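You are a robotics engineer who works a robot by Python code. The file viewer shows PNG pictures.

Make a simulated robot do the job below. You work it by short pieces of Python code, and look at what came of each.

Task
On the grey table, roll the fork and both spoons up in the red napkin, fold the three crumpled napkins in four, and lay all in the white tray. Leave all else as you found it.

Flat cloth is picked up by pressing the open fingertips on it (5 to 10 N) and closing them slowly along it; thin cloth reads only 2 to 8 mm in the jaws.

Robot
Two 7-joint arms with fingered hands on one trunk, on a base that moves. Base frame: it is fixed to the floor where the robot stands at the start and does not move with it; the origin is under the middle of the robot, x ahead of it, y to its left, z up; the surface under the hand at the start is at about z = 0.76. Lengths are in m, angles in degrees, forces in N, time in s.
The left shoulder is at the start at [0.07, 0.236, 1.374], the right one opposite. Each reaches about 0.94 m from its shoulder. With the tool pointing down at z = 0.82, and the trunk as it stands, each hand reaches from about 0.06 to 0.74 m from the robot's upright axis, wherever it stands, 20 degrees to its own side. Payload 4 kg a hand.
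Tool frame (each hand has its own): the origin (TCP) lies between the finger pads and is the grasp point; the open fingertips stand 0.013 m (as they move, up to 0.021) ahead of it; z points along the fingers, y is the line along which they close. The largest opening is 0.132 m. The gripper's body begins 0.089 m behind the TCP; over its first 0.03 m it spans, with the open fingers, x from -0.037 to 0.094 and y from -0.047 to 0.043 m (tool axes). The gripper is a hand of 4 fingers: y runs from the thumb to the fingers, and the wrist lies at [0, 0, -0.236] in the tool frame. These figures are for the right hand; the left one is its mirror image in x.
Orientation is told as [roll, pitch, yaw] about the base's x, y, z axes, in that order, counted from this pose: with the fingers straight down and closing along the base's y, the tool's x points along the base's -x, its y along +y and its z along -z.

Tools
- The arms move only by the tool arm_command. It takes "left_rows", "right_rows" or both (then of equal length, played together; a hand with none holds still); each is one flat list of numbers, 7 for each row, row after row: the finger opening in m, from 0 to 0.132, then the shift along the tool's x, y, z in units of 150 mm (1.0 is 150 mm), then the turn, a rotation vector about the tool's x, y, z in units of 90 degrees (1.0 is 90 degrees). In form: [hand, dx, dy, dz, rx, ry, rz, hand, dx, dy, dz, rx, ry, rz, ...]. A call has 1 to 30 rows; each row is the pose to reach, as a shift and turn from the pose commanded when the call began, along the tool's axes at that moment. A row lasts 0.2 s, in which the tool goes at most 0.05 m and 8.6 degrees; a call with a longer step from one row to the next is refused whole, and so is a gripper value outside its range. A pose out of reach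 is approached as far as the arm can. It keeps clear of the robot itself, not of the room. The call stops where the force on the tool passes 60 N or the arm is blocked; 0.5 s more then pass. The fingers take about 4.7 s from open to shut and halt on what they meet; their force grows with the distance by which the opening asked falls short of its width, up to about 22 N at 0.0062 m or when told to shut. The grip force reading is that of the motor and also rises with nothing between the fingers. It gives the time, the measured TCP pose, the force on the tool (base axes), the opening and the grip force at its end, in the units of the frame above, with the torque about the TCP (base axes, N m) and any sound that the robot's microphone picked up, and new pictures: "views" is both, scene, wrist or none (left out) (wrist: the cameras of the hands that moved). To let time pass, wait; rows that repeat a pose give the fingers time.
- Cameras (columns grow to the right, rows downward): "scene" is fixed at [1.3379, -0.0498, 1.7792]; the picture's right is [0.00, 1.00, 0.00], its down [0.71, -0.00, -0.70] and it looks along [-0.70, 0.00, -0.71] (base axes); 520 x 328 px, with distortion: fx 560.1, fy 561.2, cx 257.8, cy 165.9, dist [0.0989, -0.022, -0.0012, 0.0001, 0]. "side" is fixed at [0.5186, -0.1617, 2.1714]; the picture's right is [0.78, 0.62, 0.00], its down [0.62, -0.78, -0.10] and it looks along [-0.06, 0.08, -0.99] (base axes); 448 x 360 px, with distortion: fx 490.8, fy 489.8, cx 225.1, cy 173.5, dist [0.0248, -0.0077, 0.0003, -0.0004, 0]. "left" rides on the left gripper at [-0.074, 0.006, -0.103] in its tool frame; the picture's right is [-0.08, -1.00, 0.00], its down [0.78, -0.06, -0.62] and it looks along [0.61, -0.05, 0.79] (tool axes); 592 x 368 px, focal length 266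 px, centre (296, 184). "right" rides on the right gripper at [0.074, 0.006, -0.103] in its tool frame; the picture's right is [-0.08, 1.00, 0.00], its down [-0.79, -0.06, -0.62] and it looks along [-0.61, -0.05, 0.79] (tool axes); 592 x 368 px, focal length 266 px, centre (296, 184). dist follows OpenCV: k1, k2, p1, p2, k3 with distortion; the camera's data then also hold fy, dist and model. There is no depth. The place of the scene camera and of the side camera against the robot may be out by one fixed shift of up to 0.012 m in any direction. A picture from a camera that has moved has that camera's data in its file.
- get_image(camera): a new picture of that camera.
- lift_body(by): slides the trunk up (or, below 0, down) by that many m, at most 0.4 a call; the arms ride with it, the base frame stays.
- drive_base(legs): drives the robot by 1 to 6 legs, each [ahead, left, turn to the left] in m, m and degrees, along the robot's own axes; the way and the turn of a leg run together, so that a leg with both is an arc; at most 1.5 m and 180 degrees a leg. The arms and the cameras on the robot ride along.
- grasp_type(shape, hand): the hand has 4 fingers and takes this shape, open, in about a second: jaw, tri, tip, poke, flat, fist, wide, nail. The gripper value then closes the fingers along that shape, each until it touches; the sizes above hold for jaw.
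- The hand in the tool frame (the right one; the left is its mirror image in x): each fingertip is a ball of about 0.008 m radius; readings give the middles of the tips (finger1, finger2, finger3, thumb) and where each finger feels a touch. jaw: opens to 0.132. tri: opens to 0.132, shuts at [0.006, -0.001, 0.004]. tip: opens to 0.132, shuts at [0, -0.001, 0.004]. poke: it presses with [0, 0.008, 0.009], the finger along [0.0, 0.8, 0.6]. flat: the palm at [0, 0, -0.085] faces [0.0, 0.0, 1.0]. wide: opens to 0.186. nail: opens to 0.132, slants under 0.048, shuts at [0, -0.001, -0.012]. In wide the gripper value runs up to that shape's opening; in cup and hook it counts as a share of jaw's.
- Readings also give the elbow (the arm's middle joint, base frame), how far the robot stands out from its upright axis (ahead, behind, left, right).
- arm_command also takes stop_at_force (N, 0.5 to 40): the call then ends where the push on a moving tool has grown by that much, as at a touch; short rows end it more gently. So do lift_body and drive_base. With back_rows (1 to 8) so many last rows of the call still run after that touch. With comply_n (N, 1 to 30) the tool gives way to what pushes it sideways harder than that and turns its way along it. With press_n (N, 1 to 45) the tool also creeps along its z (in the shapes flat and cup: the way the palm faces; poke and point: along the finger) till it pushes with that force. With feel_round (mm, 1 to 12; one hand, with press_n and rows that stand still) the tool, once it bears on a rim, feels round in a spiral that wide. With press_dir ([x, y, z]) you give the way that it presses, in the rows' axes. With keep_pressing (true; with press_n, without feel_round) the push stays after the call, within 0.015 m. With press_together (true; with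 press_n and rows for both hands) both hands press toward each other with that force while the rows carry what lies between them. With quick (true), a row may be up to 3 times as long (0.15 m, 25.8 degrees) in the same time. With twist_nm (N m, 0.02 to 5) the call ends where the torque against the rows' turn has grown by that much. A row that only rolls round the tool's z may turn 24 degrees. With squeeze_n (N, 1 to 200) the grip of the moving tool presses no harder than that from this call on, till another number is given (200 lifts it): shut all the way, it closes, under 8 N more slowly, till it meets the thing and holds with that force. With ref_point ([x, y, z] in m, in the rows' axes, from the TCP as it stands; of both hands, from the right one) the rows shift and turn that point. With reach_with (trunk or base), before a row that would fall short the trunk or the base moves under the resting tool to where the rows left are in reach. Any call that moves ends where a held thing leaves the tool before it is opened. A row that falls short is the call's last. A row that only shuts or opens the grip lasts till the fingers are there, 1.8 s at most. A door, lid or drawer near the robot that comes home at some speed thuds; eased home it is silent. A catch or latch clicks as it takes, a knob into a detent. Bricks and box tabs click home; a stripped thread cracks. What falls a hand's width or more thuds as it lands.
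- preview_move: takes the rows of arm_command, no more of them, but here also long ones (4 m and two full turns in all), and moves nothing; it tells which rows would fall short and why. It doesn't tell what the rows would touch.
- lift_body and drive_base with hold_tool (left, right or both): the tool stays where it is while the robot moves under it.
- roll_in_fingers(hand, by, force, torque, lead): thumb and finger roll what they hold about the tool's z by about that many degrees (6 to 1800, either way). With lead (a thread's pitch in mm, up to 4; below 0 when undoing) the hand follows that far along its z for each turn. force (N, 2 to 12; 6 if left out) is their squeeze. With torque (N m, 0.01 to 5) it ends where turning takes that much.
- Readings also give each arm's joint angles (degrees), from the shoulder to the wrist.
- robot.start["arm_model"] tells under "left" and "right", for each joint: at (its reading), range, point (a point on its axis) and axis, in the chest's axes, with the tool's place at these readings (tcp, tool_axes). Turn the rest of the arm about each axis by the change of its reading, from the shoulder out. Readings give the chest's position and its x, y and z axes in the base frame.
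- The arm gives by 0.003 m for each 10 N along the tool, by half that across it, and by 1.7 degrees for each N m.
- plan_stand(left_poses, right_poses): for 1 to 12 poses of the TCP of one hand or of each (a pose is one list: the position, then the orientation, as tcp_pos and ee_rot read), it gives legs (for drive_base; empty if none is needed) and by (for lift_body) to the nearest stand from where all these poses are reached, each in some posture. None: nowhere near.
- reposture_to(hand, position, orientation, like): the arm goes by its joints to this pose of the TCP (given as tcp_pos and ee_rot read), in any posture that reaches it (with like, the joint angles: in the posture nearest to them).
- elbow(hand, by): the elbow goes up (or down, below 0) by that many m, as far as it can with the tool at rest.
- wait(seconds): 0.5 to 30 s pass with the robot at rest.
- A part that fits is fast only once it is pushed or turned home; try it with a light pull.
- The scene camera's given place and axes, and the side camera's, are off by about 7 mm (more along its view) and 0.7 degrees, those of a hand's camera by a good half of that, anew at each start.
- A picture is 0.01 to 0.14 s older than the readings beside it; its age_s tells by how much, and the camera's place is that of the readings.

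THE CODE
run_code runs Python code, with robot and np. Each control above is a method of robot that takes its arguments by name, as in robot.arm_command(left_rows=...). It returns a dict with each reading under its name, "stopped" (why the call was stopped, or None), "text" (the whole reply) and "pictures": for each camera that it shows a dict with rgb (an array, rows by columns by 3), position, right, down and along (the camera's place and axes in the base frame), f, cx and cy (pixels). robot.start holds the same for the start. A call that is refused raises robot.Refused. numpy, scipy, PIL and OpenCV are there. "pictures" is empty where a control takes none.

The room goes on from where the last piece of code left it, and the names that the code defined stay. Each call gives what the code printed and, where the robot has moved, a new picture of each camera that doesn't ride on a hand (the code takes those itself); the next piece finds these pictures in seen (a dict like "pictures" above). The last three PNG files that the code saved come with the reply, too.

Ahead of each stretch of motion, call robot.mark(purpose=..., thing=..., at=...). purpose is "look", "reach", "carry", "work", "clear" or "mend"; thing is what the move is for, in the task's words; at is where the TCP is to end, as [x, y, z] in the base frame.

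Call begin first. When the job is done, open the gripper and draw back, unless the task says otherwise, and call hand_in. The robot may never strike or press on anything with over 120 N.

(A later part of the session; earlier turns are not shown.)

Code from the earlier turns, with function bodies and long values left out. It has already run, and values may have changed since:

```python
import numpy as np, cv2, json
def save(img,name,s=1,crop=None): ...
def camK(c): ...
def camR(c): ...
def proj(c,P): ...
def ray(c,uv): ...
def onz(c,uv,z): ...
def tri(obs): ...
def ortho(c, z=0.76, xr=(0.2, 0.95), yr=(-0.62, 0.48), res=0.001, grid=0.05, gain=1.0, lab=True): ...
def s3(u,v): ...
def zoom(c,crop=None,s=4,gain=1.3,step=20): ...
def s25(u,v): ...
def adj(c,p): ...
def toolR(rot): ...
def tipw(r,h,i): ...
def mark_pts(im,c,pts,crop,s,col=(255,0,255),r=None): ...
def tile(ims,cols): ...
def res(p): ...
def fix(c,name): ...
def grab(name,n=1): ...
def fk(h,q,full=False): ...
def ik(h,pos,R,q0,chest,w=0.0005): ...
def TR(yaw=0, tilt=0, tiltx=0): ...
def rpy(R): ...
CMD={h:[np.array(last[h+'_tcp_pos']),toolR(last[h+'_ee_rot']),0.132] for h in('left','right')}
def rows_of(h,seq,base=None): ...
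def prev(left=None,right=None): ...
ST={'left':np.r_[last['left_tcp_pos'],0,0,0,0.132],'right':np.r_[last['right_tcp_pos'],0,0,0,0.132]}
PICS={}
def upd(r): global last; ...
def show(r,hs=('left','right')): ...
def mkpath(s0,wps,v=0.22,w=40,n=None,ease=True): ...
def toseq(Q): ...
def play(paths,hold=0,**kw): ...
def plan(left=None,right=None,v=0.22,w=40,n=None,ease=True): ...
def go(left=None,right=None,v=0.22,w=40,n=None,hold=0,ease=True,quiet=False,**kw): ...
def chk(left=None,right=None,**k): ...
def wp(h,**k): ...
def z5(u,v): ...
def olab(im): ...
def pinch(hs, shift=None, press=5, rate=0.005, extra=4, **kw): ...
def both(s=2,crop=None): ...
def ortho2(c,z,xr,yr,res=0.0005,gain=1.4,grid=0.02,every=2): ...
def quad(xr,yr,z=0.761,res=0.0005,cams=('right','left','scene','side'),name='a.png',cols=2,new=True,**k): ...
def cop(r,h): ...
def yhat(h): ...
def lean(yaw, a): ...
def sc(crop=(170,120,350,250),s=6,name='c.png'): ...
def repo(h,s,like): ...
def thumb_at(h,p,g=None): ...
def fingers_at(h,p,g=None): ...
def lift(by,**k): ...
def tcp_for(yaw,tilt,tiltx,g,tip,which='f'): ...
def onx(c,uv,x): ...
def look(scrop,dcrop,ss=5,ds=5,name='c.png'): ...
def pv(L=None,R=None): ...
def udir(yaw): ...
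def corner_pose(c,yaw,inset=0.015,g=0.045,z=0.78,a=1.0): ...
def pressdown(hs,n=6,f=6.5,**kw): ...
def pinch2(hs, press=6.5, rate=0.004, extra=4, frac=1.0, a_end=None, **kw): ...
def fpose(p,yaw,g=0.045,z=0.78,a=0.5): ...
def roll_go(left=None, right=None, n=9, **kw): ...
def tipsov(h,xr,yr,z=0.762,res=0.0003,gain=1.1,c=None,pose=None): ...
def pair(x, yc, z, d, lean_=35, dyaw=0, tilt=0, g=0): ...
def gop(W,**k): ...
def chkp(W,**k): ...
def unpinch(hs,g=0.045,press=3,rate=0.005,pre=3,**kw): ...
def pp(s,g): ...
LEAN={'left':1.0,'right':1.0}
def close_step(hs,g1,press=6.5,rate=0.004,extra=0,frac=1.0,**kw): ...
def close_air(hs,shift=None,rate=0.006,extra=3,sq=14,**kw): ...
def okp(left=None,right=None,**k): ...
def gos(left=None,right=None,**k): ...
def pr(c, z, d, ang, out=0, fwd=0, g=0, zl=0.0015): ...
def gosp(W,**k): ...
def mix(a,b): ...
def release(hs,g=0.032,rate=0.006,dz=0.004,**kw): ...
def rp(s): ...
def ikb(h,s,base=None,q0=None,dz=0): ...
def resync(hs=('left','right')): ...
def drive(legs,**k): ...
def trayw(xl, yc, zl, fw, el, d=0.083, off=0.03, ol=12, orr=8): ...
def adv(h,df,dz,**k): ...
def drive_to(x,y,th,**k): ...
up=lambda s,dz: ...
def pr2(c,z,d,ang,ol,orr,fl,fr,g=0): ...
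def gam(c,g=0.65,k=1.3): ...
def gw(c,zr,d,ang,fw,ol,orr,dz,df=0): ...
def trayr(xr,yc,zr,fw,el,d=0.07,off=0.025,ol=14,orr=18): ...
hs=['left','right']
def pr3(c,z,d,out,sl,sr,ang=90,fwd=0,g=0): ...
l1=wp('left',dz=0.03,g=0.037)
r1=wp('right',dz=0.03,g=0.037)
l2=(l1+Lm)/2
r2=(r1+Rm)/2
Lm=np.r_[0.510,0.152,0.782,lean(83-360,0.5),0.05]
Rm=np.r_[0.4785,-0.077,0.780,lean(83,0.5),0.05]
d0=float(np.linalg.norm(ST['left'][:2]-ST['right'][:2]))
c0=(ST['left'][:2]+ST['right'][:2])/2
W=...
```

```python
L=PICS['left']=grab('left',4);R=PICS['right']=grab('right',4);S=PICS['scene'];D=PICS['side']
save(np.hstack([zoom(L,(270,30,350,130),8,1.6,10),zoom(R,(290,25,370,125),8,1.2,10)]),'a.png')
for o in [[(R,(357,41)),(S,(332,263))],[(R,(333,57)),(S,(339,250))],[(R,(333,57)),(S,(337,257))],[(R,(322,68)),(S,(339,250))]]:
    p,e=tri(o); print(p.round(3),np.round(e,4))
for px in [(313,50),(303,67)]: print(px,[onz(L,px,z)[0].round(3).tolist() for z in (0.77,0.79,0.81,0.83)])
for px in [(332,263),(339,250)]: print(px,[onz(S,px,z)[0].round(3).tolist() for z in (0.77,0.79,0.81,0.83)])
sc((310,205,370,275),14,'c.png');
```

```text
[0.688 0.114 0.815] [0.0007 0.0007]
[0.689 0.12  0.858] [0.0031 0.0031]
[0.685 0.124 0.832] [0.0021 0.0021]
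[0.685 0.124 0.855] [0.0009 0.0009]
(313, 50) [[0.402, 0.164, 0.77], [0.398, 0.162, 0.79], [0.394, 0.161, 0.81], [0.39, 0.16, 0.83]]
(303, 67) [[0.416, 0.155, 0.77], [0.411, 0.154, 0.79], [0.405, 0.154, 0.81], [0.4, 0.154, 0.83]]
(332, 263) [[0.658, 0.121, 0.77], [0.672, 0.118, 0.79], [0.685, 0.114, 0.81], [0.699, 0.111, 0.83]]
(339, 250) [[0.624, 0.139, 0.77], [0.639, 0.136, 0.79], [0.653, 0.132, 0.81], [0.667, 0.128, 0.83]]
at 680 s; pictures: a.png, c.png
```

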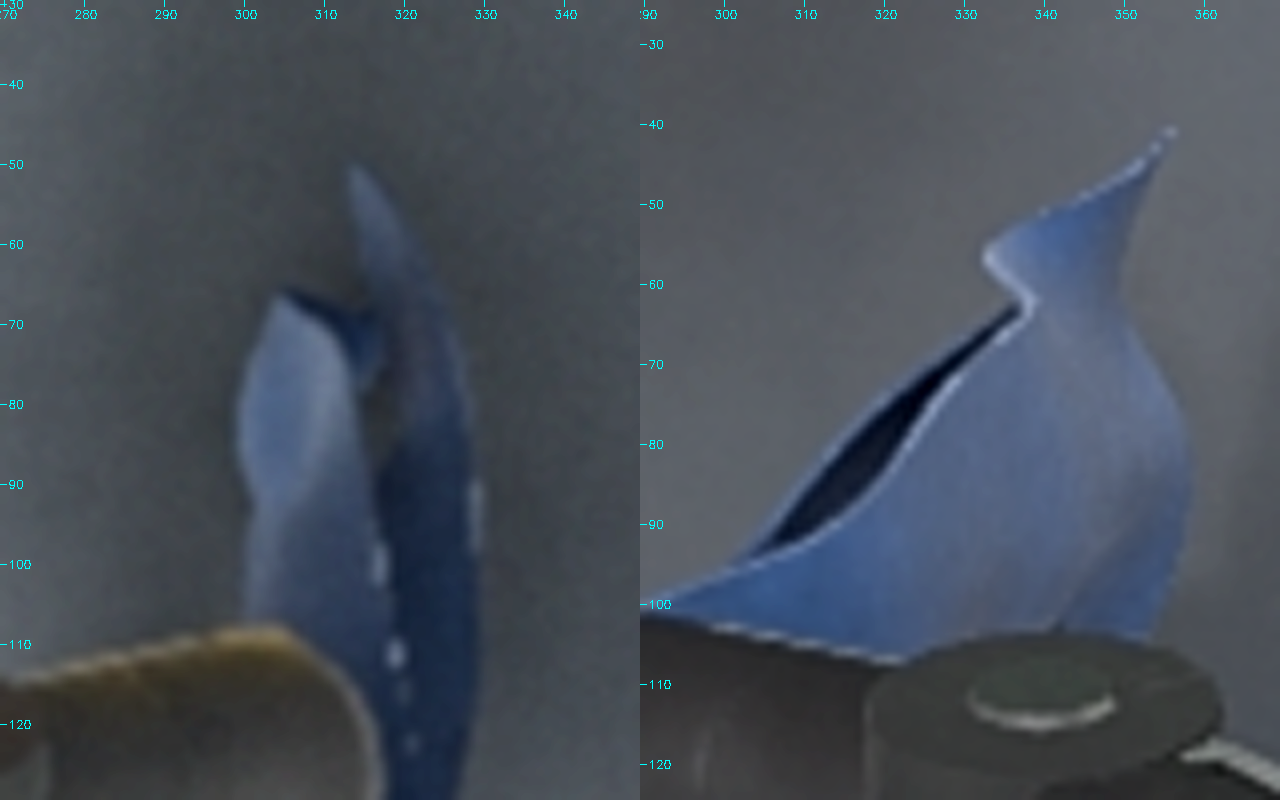

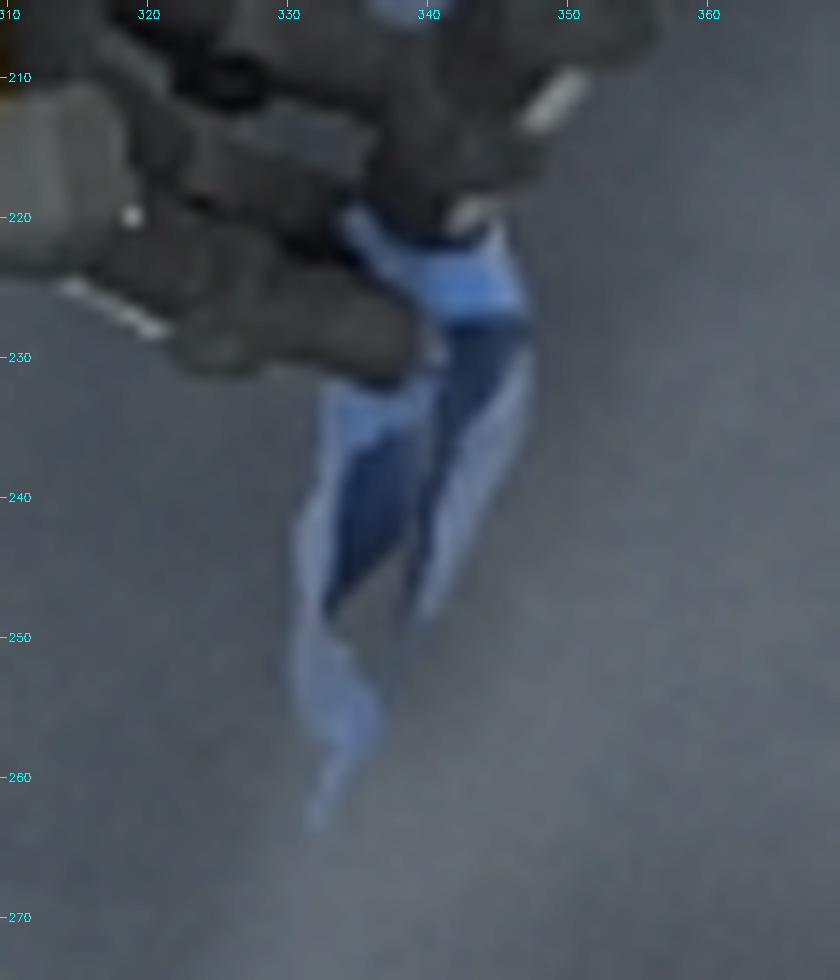

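```python
robot.mark(purpose='work',thing='blue napkin (lay the first fold)',at=[0.655,-0.018,0.785])
W=[pr2((0.54,y),z,0.231,174,0,2,fl,fr) for y,z,fl,fr in [(0.135,0.892,0,24),(0.124,0.874,2,24),(0.078,0.860,7,24),(0.043,0.833,11,24),(0.011,0.803,14,22),(-0.007,0.785,14,20)]]
r=gosp(W,v=0.10)
PICS['right']=grab('right',2); PICS['left']=grab('left',2); both(2)
quad((0.34,0.74),(-0.14,0.22),res=0.0005,cams=('scene','side'),name='b.png')
```

```text
t 683.6 stopped: None
  left [0.4249, 0.0041, 0.787] [-13.7, 0.1, 174.0] F [0.6, -1.0, 0.5] w 0.0003 gf 12.2 q [84.4, 6.1, -123.6, 108.1, -72.6, -13.1, 102.8]
  right [0.6555, -0.0189, 0.7849] [-20.2, -1.8, 174.5] F [-0.9, 1.1, 0.6] w 0.001 gf 12.2 q [83.1, -3.6, -127.3, 56.1, -35.5, 22.3, -108.0]
   {"left joints allow a turn about the tool's z of": [280.0, -70.0], "right joints allow a turn about the tool's z of": [360.0, -80.0]}
at 684 s; pictures: scene, side, a.png, b.png
```

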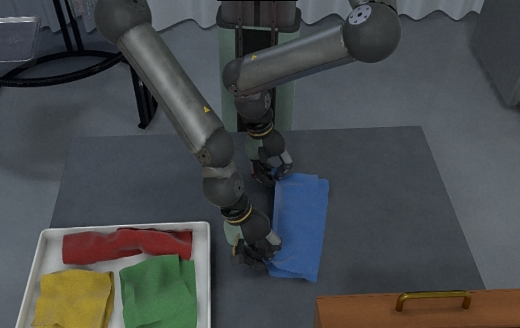

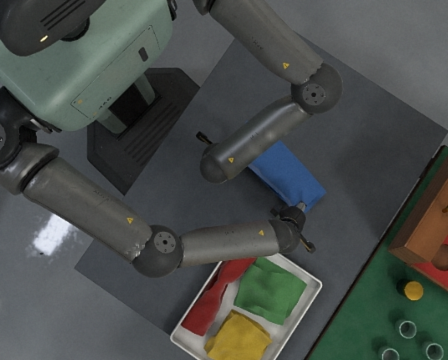

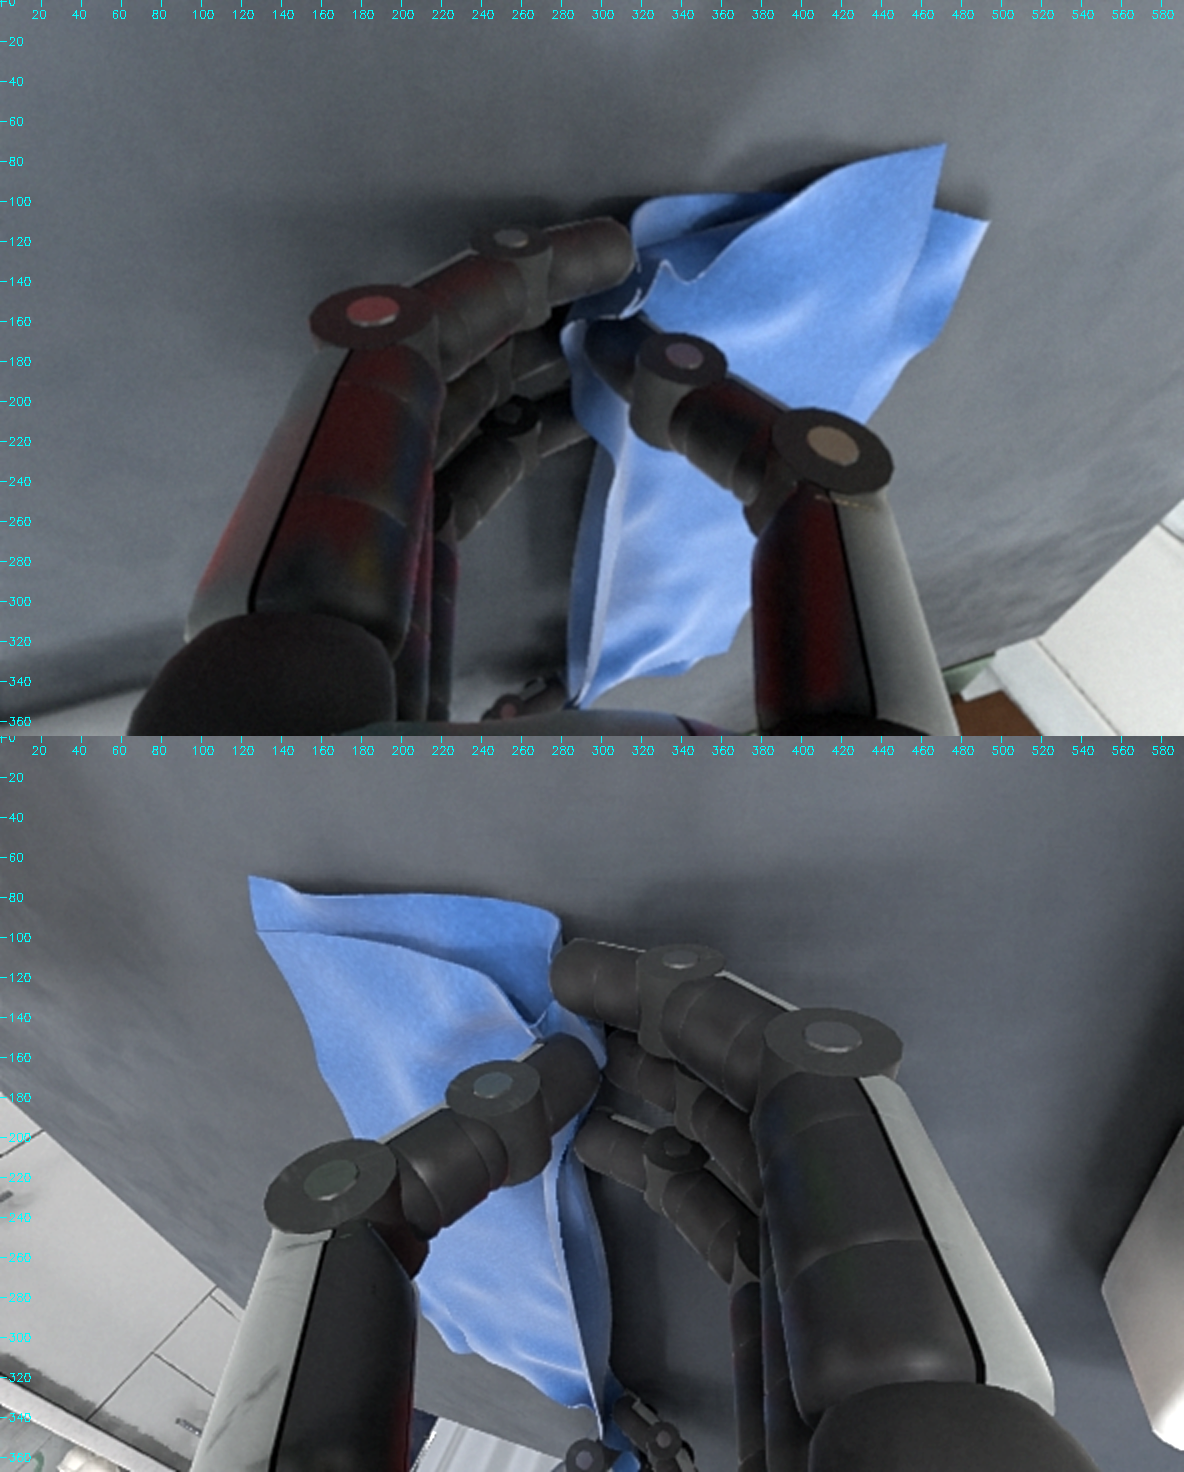

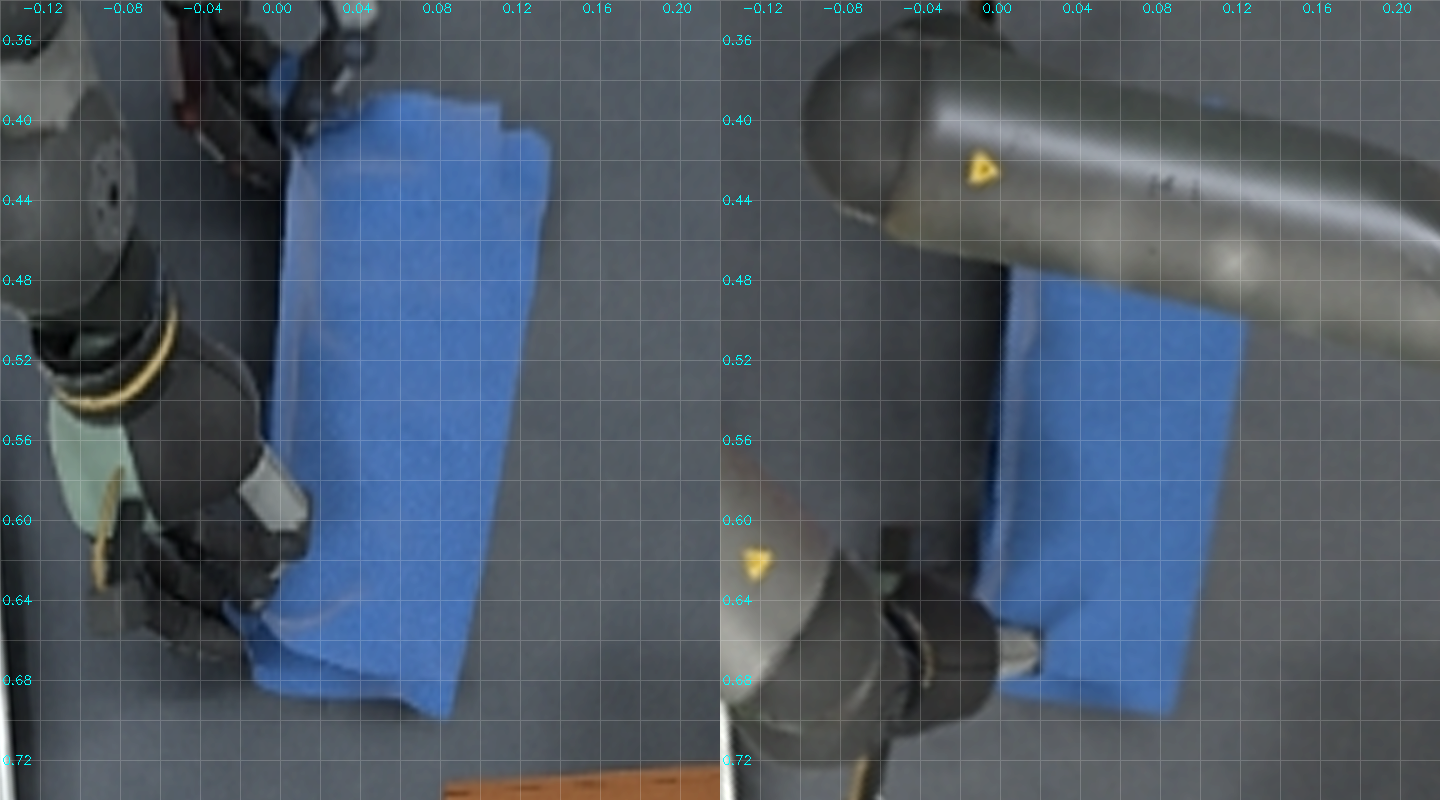

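```python
robot.mark(purpose='clear',thing='blue napkin',at=[0.65,-0.055,0.82])
u=udir(174); c=np.array([0.54,-0.007]); d=0.231
W=[pr2(c+u*0.011,0.784,d,174,0,1,8,10,g=0.024),pr2(c+u*0.014,0.7815,d,174,0,0,2,2,g=0.028)]
r=gosp(W,n=9)
W=[pr2(c+u*0.038,0.782,d,174,0,0,1,1,g=0.028),pr2(c+u*0.041,0.82,d,174,0,0,0,2,g=0.04),pr2((0.545,0.015),0.86,0.21,130,4,6,0,0,g=0.05),pr2((0.545,0.055),0.85,0.19,84,8,6,0,0,g=0.052)]
r=gosp(W,v=0.16)
quad((0.37,0.73),(-0.10,0.20),res=0.0004,name='a.png')
```

```text
t 686.3 stopped: None
  left [0.4239, -0.0087, 0.7826] [-2.1, 0.1, 174.0] F [-0.2, -1.5, 0.4] w 0.0278 gf 0.0 q [83.6, 15.6, -122.7, 112.8, -62.2, -18.6, 94.7]
  right [0.6542, -0.0325, 0.7818] [-1.9, 0.0, 174.1] F [-0.3, 1.0, 0.1] w 0.0277 gf 0.0 q [80.2, -17.4, -127.9, 38.9, -57.2, 20.3, -114.4]
   {"left joints allow a turn about the tool's z of": [270.0, -80.0], "right joints allow a turn about the tool's z of": [360.0, -70.0]}
t 690.2 stopped: None
  left [0.5546, 0.1501, 0.8521] [0.1, 7.9, 84.2] F [-0.3, -1.4, 0.4] w 0.0515 gf 0.0 q [94.9, 50.5, -121.7, 108.6, -55.9, -1.3, -34.3]
  right [0.5341, -0.0399, 0.85] [0.0, -6.1, 83.9] F [-0.5, 1.1, 0.2] w 0.0514 gf 0.0 q [81.2, 6.7, -102.3, 88.3, -70.2, -7.7, -9.2]
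   {"left joints allow a turn about the tool's z of": [140.0, -210.0], "right joints allow a turn about the tool's z of": [180.0, -190.0]}
at 690 s; pictures: scene, side, a.png
```

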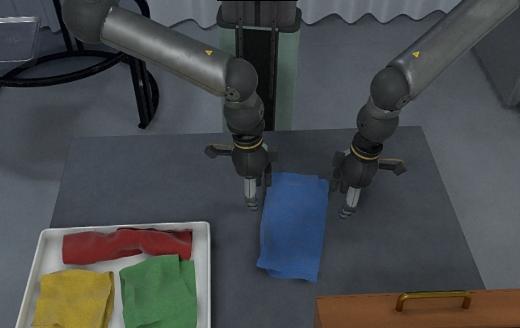

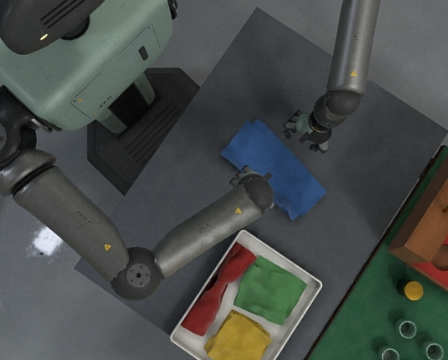

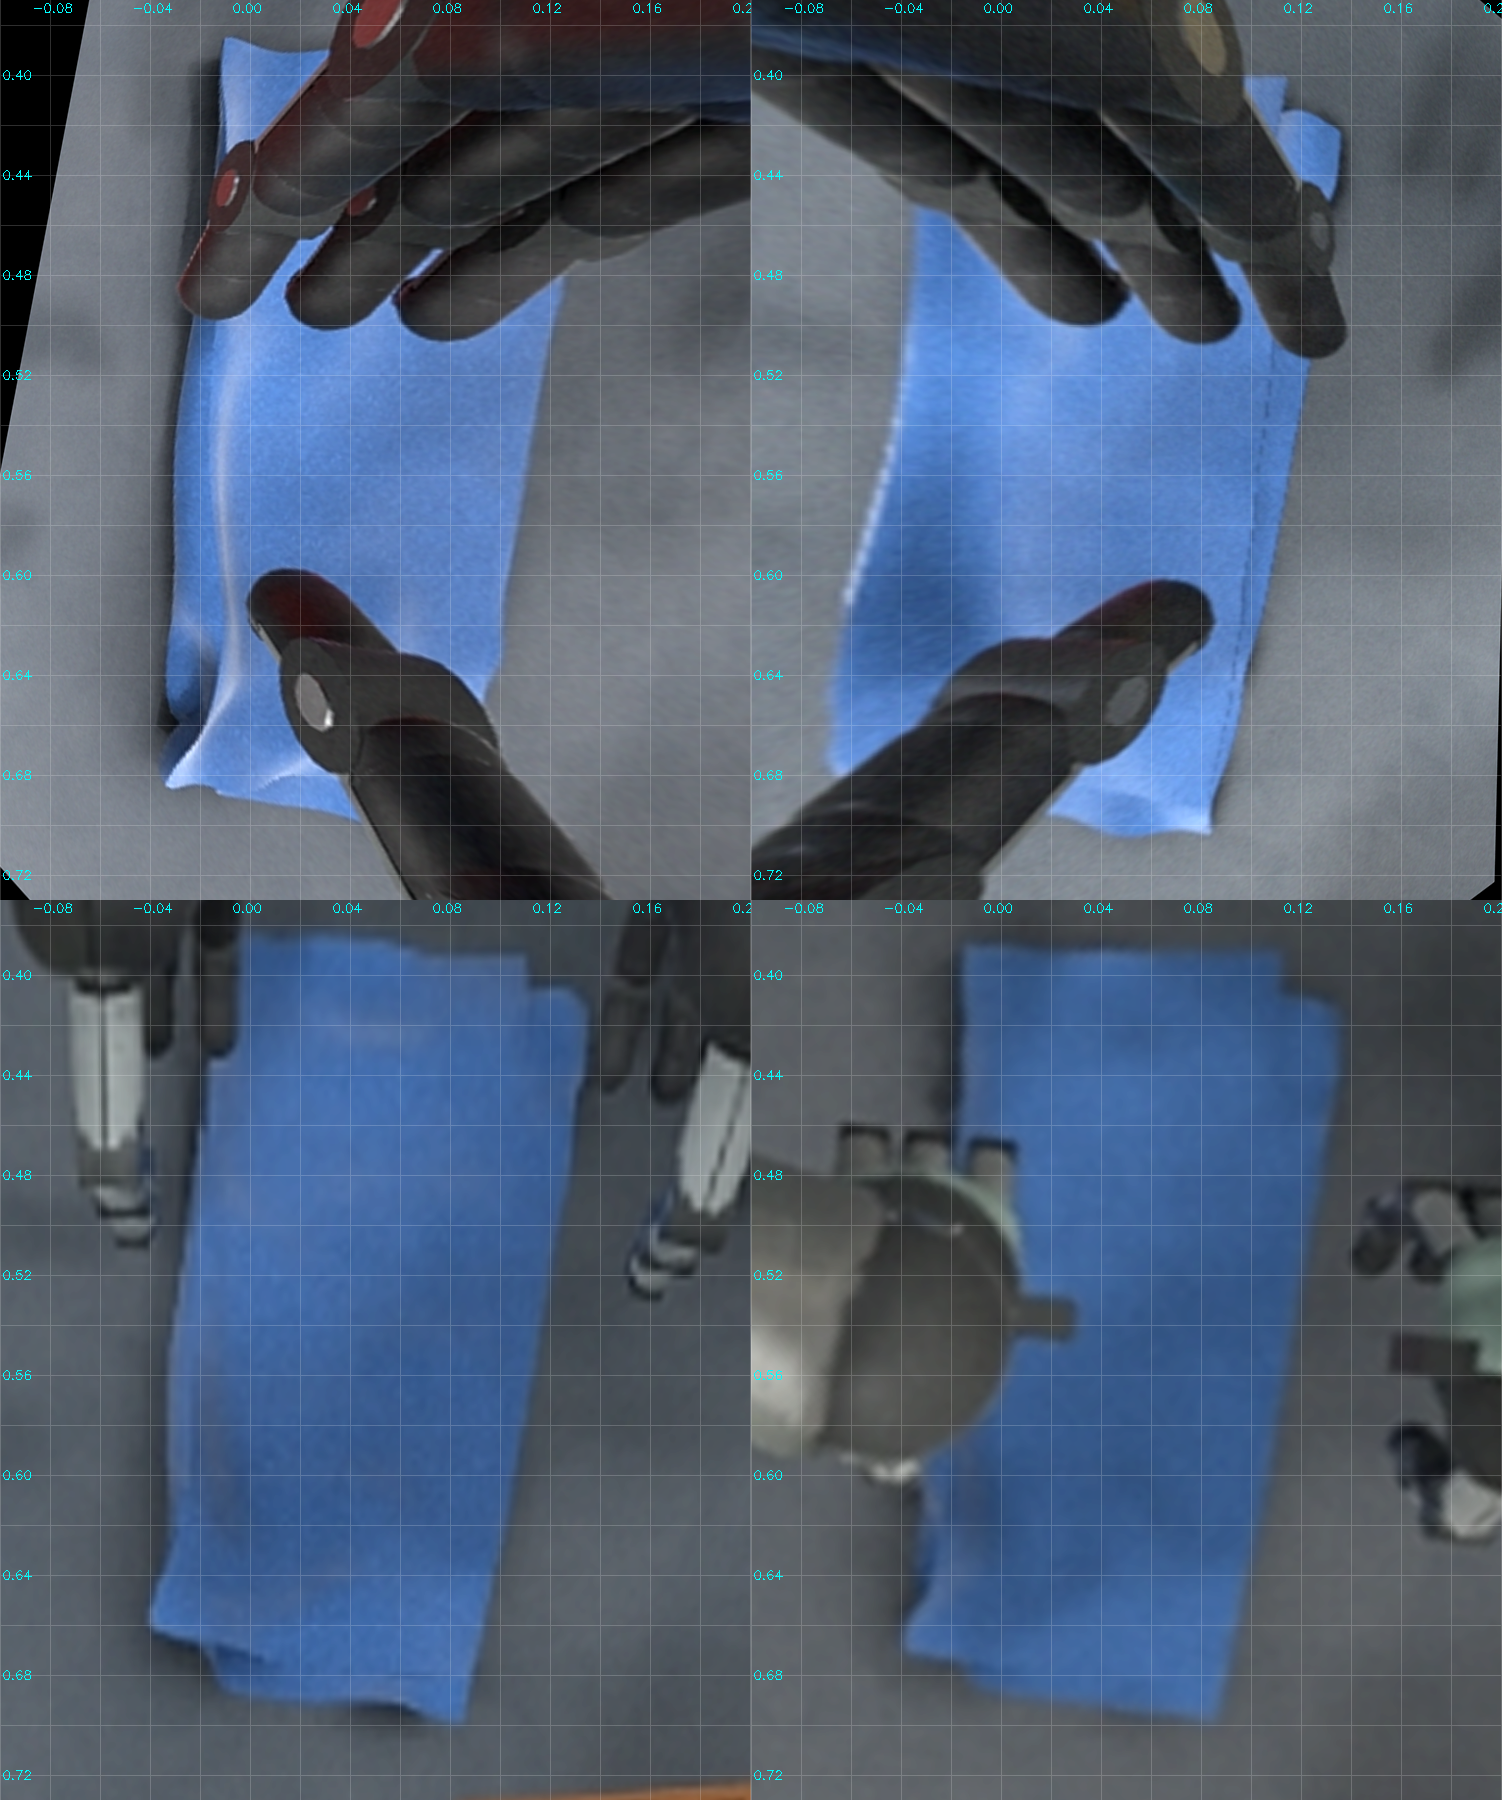

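```python
s=fpose((0.503,0.004),83,g=0.052,z=0.782,a=0.8); print(s)
robot.mark(purpose='reach',thing='blue napkin (middle of the strip)',at=[float(v) for v in s[:3]])
l1=wp('left',y=0.158,tiltx=-14,yaw=-277)
r=gos([l1,l1],[up(s,0.025),s],v=0.14)
robot.mark(purpose='work',thing='blue napkin (pinch up the second fold)',at=[0.563,-0.003,0.775])
r=pressdown(['right'],5,8)
LEAN['right']=0.8
r=close_step(['right'],0.0,press=8,extra=4)
PICS['right']=grab('right',2); PICS['left']=grab('left',2); both(2)
quad((0.37,0.73),(-0.10,0.20),res=0.0005,cams=('scene','side'),name='b.png')
```

```text
[ 5.36812619e-01 -1.51263157e-04  7.82000000e-01  8.30000000e+01
  7.94036921e-01  9.74954747e-02  5.20000000e-02]
t 692.1 stopped: None
  left [0.5553, 0.1577, 0.8512] [-0.7, 13.9, 82.5] F [-0.1, -1.4, 0.5] w 0.0515 gf 0.1 q [93.9, 55.7, -121.5, 107.9, -51.4, 2.3, -41.7]
  right [0.5372, 0.0001, 0.7818] [0.8, 0.2, 83.2] F [-0.5, 1.0, 0.1] w 0.0514 gf 0.1 q [75.5, -8.3, -108.5, 67.0, -69.7, -6.5, -12.8]
   {"left joints allow a turn about the tool's z of": [130.0, -220.0], "right joints allow a turn about the tool's z of": [190.0, -190.0]}
t 693.3 stopped: None
  right [0.5369, -0.0002, 0.7734] [0.8, -0.3, 82.7] F [-0.9, 0.5, 9.4] w 0.0517 gf 0.1 q [74.5, -8.3, -108.9, 66.0, -68.6, -6.8, -13.3]
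   {'left_mean force': [-0.17, -1.44, 0.35], 'right_mean force': [-0.52, 0.95, 3.24], "right joints allow a turn about the tool's z of": [200.0, -180.0]}
right z 0.7723 w 0.0083 gf 12.3 F [-1.3  2.3  5.9] Fy_tool 1.6 cop [ 0.028 -0.011] touch [] tipz [0.0046, 0.0041, 0.0032, 0.0005]
None []
at 697 s; pictures: scene, side, a.png, b.png
```

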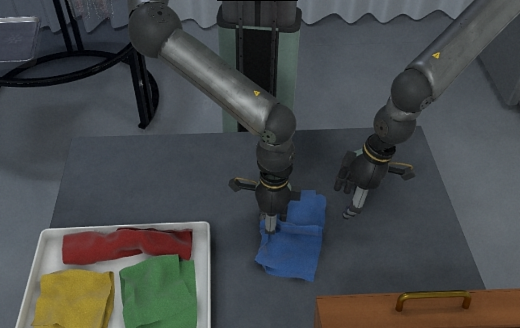

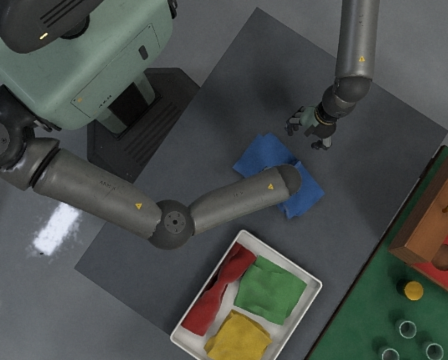

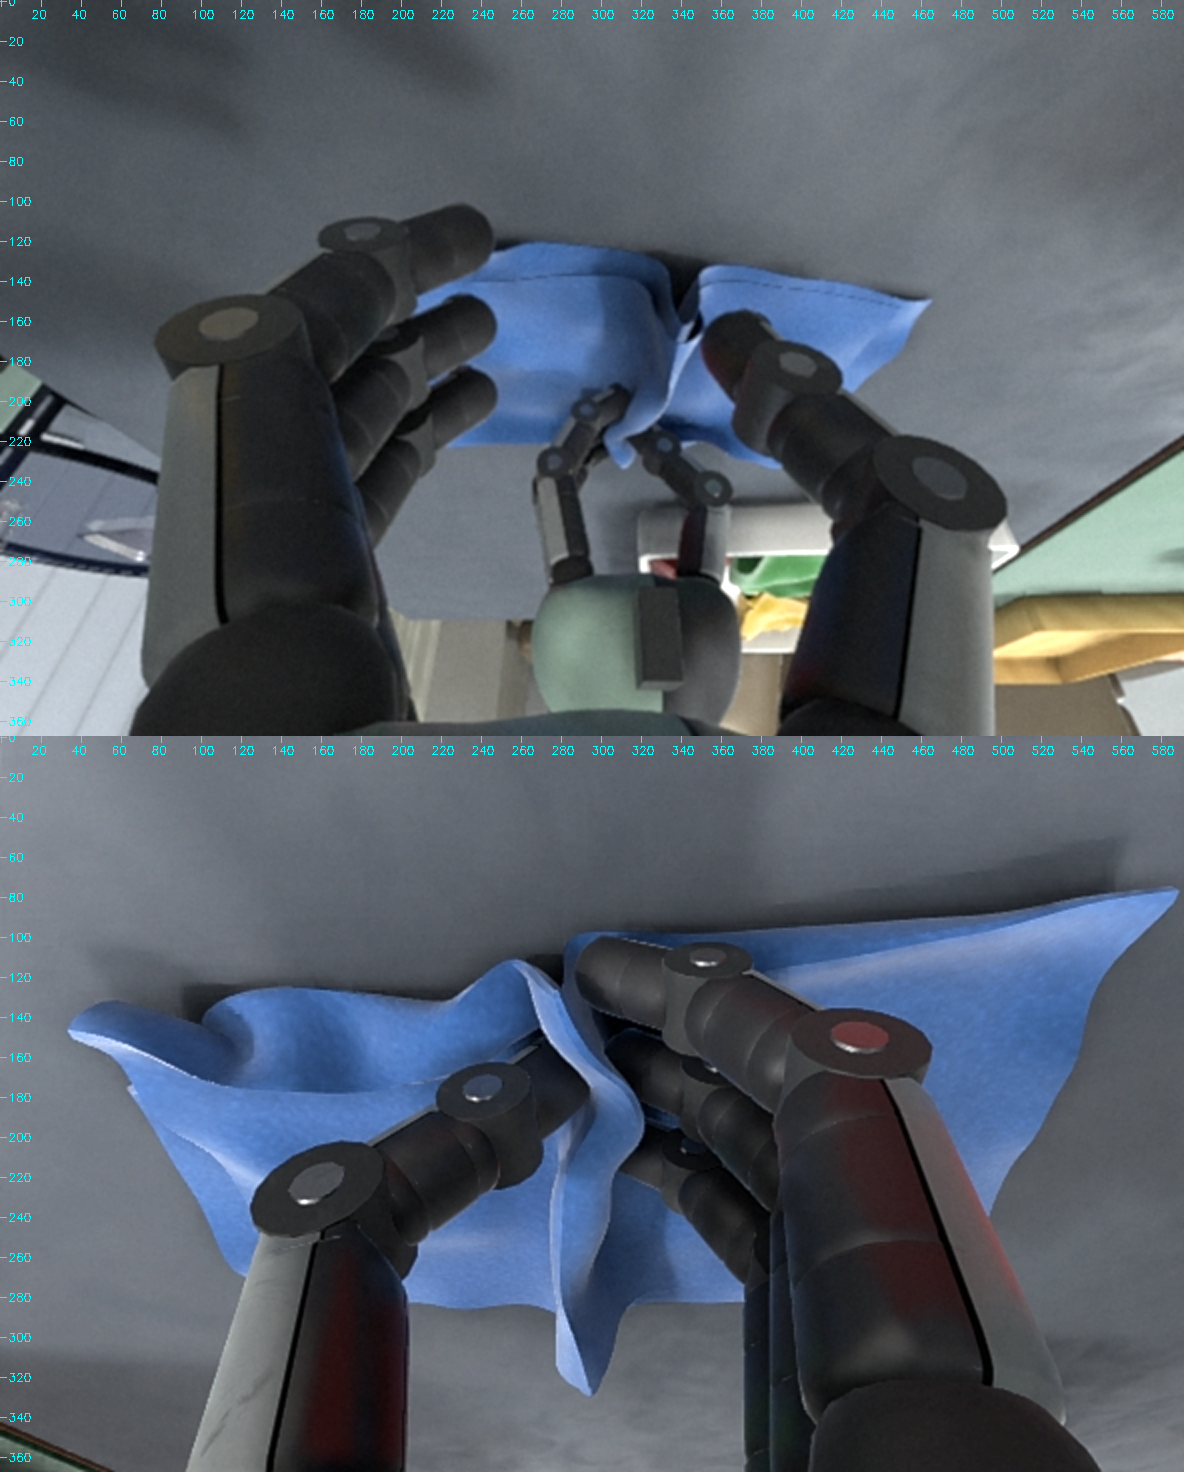

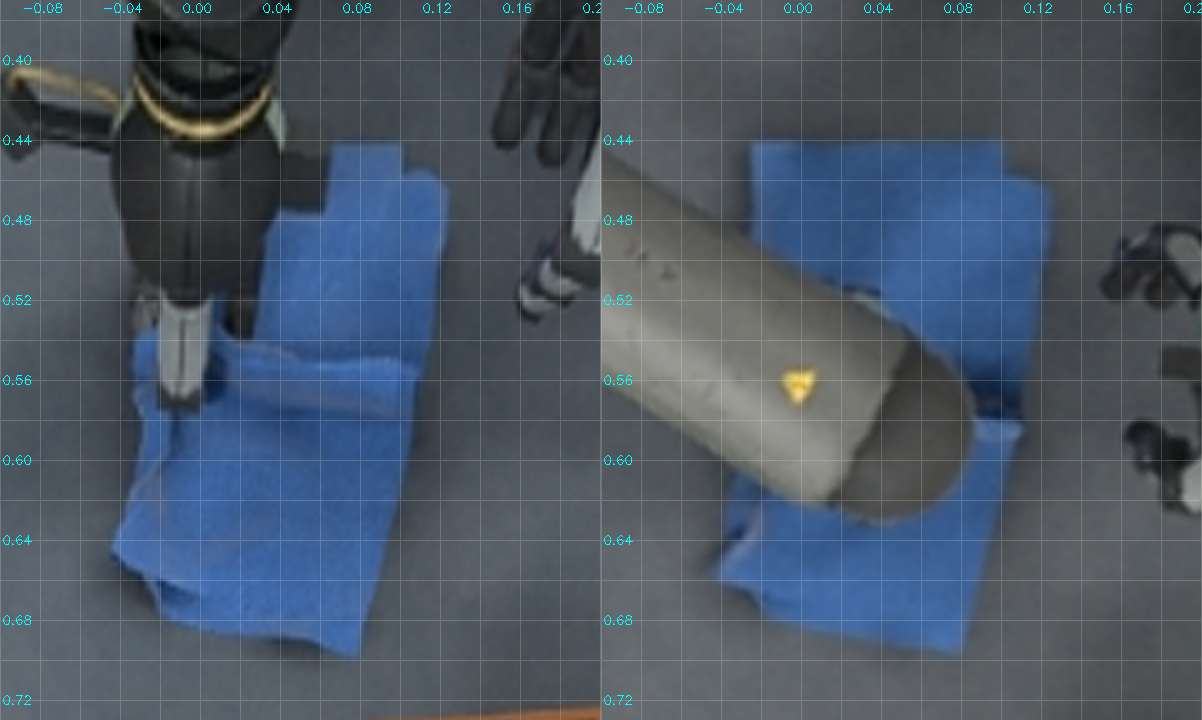

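```python
c=CMD['right'][0][:2].copy(); print(c)
r1=pr(c,0.791,0.0,82,28,0)[1]
l1=pr((0.575,0.085),0.825,0.0,83,9,0,g=0.048)[0]
robot.mark(purpose='reach',thing='blue napkin (open end of the fold)',at=[float(v) for v in l1[:3]])
r=gos([wp('left',x=0.562,y=0.14),l1],[pr(c,0.785,0.0,82,14,0)[1],r1],v=0.1)
PICS['right']=grab('right',2); PICS['left']=grab('left',2); both(2)
quad((0.42,0.72),(-0.06,0.18),res=0.0005,cams=('left','scene','side'),name='b.png',cols=3)
```

```text
[ 0.5621 -0.0032]
t 699.6 stopped: None
  left [0.5753, 0.0852, 0.8266] [0.0, 9.0, 83.0] F [-0.1, -1.3, 0.6] w 0.0472 gf 0.0 q [89.5, 40.1, -118.7, 100.9, -53.6, -1.2, -32.0]
  right [0.564, -0.0032, 0.7881] [-0.2, -28.1, 82.0] F [-0.2, 1.3, 0.3] w 0.0051 gf 11.8 q [69.5, 15.2, -102.4, 83.4, -43.3, -6.5, -26.5]
   {"left joints allow a turn about the tool's z of": [150.0, -210.0], "right joints allow a turn about the tool's z of": [250.0, -170.0]}
at 700 s; pictures: scene, side, a.png, b.png
```

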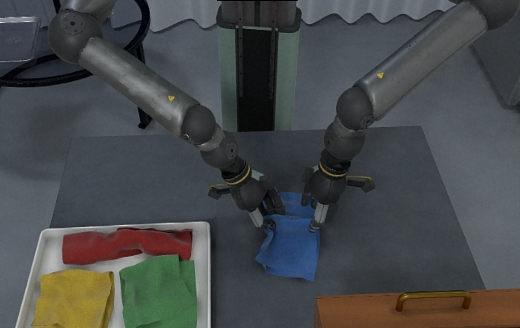

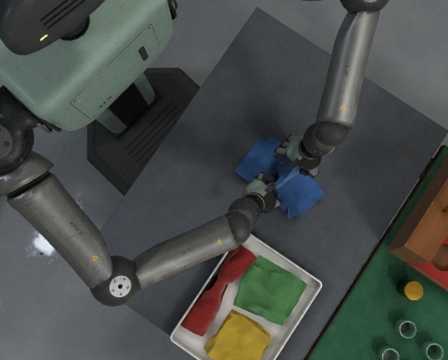

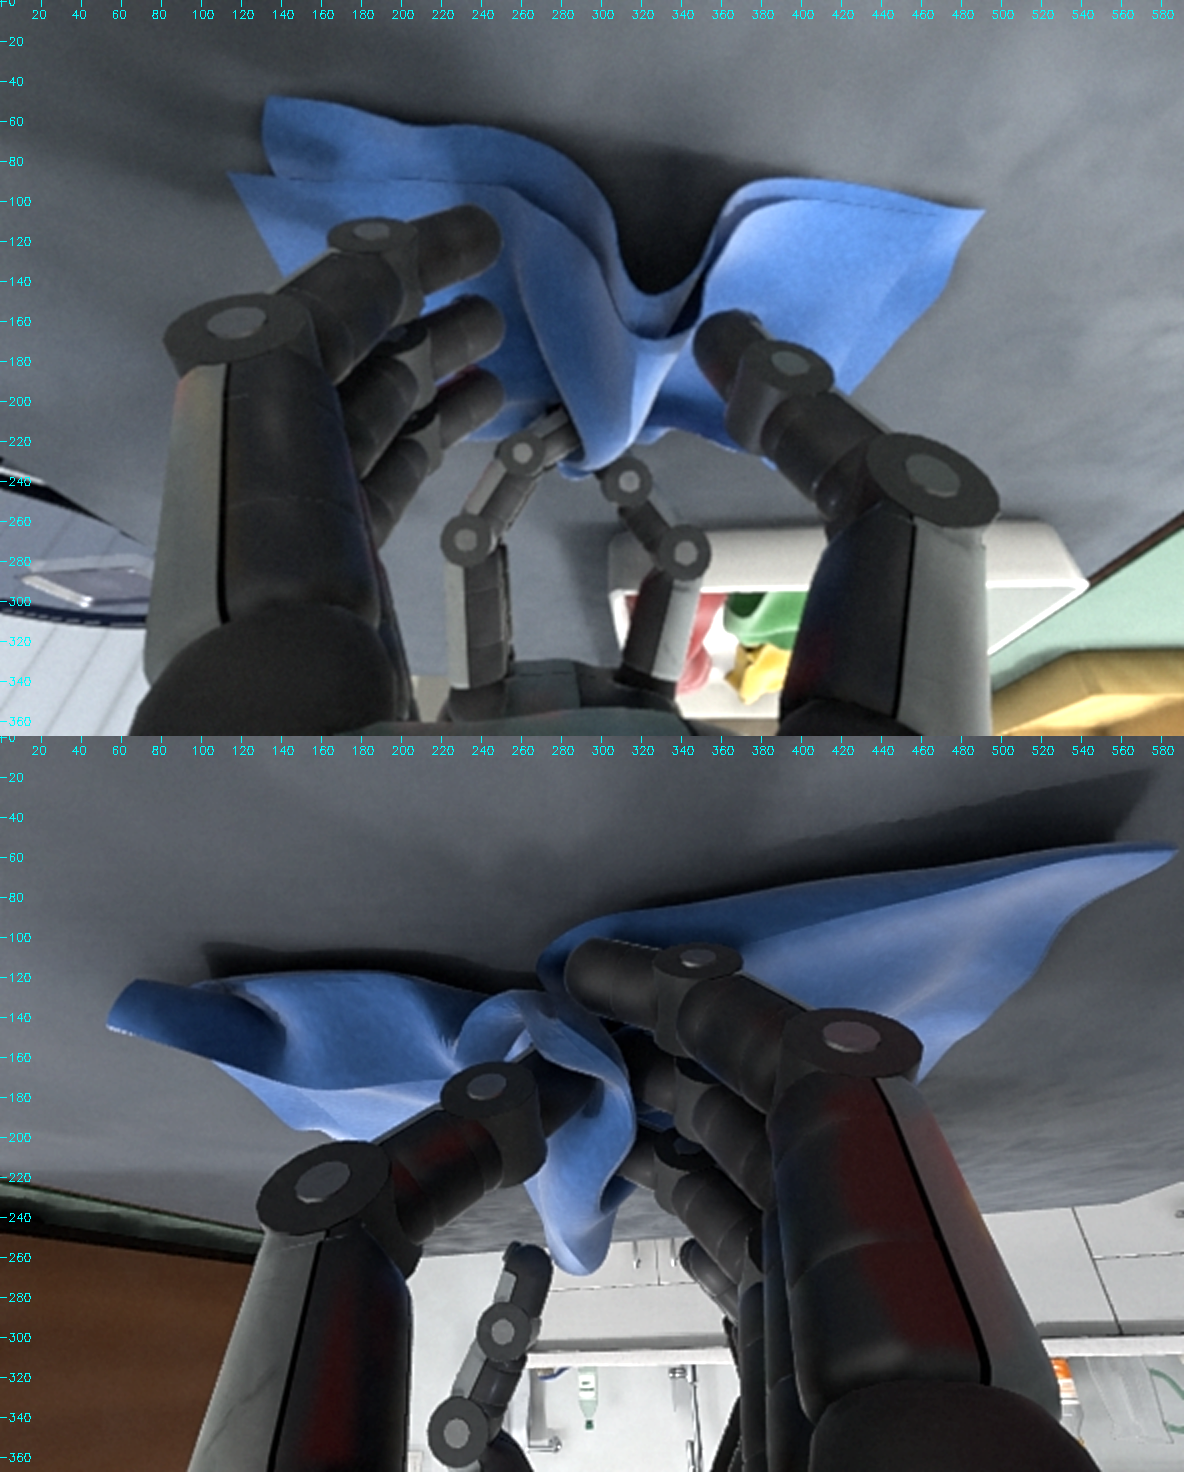

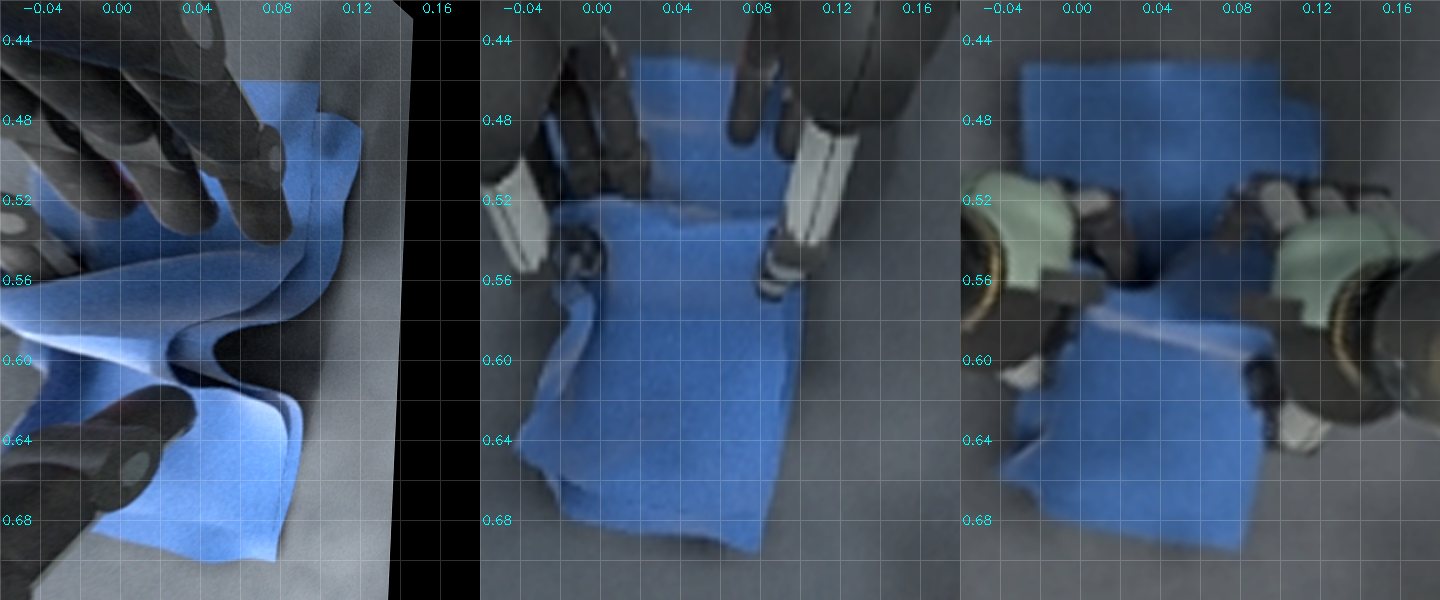

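```python
L=PICS['left'];R=PICS['right'];S=PICS['scene'];D=PICS['side']
for nm,o in [('toptop',[(L,(325,170)),(R,(290,268))]),('toptop2',[(L,(325,170)),(R,(282,262))])]:
    p,e=tri(o); print(nm,p.round(3),np.round(e,4))
for px in [(325,170),(325,146),(275,108),(298,145),(350,137),(365,106),(310,120),(355,125)]:
    # intersect with the hem's vertical plane
    o_,d_=L['position'],ray(L,px)
    d_=np.array(d_[1] if isinstance(d_,tuple) else d_).ravel()
    res=[]
    for y in (0.09,0.10):
        t=(y-o_[1])/d_[1]; res.append((o_+t*d_).round(3).tolist())
    print(px,res)
```

```text
toptop [0.588 0.082 0.821] [0.001 0.001]
toptop2 [0.591 0.076 0.817] [0.0011 0.0011]
(325, 170) [[0.588, 0.09, 0.83], [0.587, 0.1, 0.841]]
(325, 146) [[0.59, 0.09, 0.813], [0.588, 0.1, 0.826]]
(275, 108) [[0.562, 0.09, 0.777], [0.564, 0.1, 0.793]]
(298, 145) [[0.576, 0.09, 0.812], [0.577, 0.1, 0.824]]
(350, 137) [[0.603, 0.09, 0.807], [0.6, 0.1, 0.82]]
(365, 106) [[0.615, 0.09, 0.778], [0.611, 0.1, 0.795]]
(310, 120) [[0.583, 0.09, 0.79], [0.582, 0.1, 0.805]]
(355, 125) [[0.607, 0.09, 0.797], [0.603, 0.1, 0.811]]
at 700 s; pictures: none, as the robot has not moved
```

```python
l1=pr((0.5865,0.063),0.7895,0.0,79,8,4,g=0.048)[0]
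l0=pr((0.584,0.070),0.812,0.0,80,9,2,g=0.048)[0]
robot.mark(purpose='reach',thing='blue napkin (open end of the fold)',at=[float(v) for v in l1[:3]])
r=gos([l0,l1],None,v=0.06)
robot.mark(purpose='work',thing='blue napkin (pinch the second fold)',at=[float(v) for v in l1[:3]])
r=close_air(['left'],rate=0.005,extra=4,sq=14)
PICS['right']=grab('right',2); PICS['left']=grab('left',2); both(2)
quad((0.42,0.72),(-0.06,0.18),res=0.0005,cams=('left','scene','side'),name='b.png',cols=3)
```

```text
t 701.4 stopped: None
  left [0.5865, 0.0628, 0.7909] [-4.0, 8.0, 78.9] F [-0.2, -1.3, 0.5] w 0.0472 gf 0.2 q [86.4, 35.2, -121.0, 97.2, -48.5, -5.9, -35.0]
   {"left joints allow a turn about the tool's z of": [150.0, -220.0]}
t 705.6 stopped: None
  left [0.5866, 0.0628, 0.7912] [-4.1, 8.0, 78.9] F [-0.4, -1.5, 0.3] w 0.0058 gf 14.1 q [86.4, 35.2, -120.9, 97.2, -48.4, -5.9, -34.9]
   {'left_mean force': [-0.23, -1.43, 0.39], 'right_mean force': [-0.2, 1.17, 0.37], "left joints allow a turn about the tool's z of": [150.0, -220.0]}
at 706 s; pictures: scene, side, a.png, b.png
```

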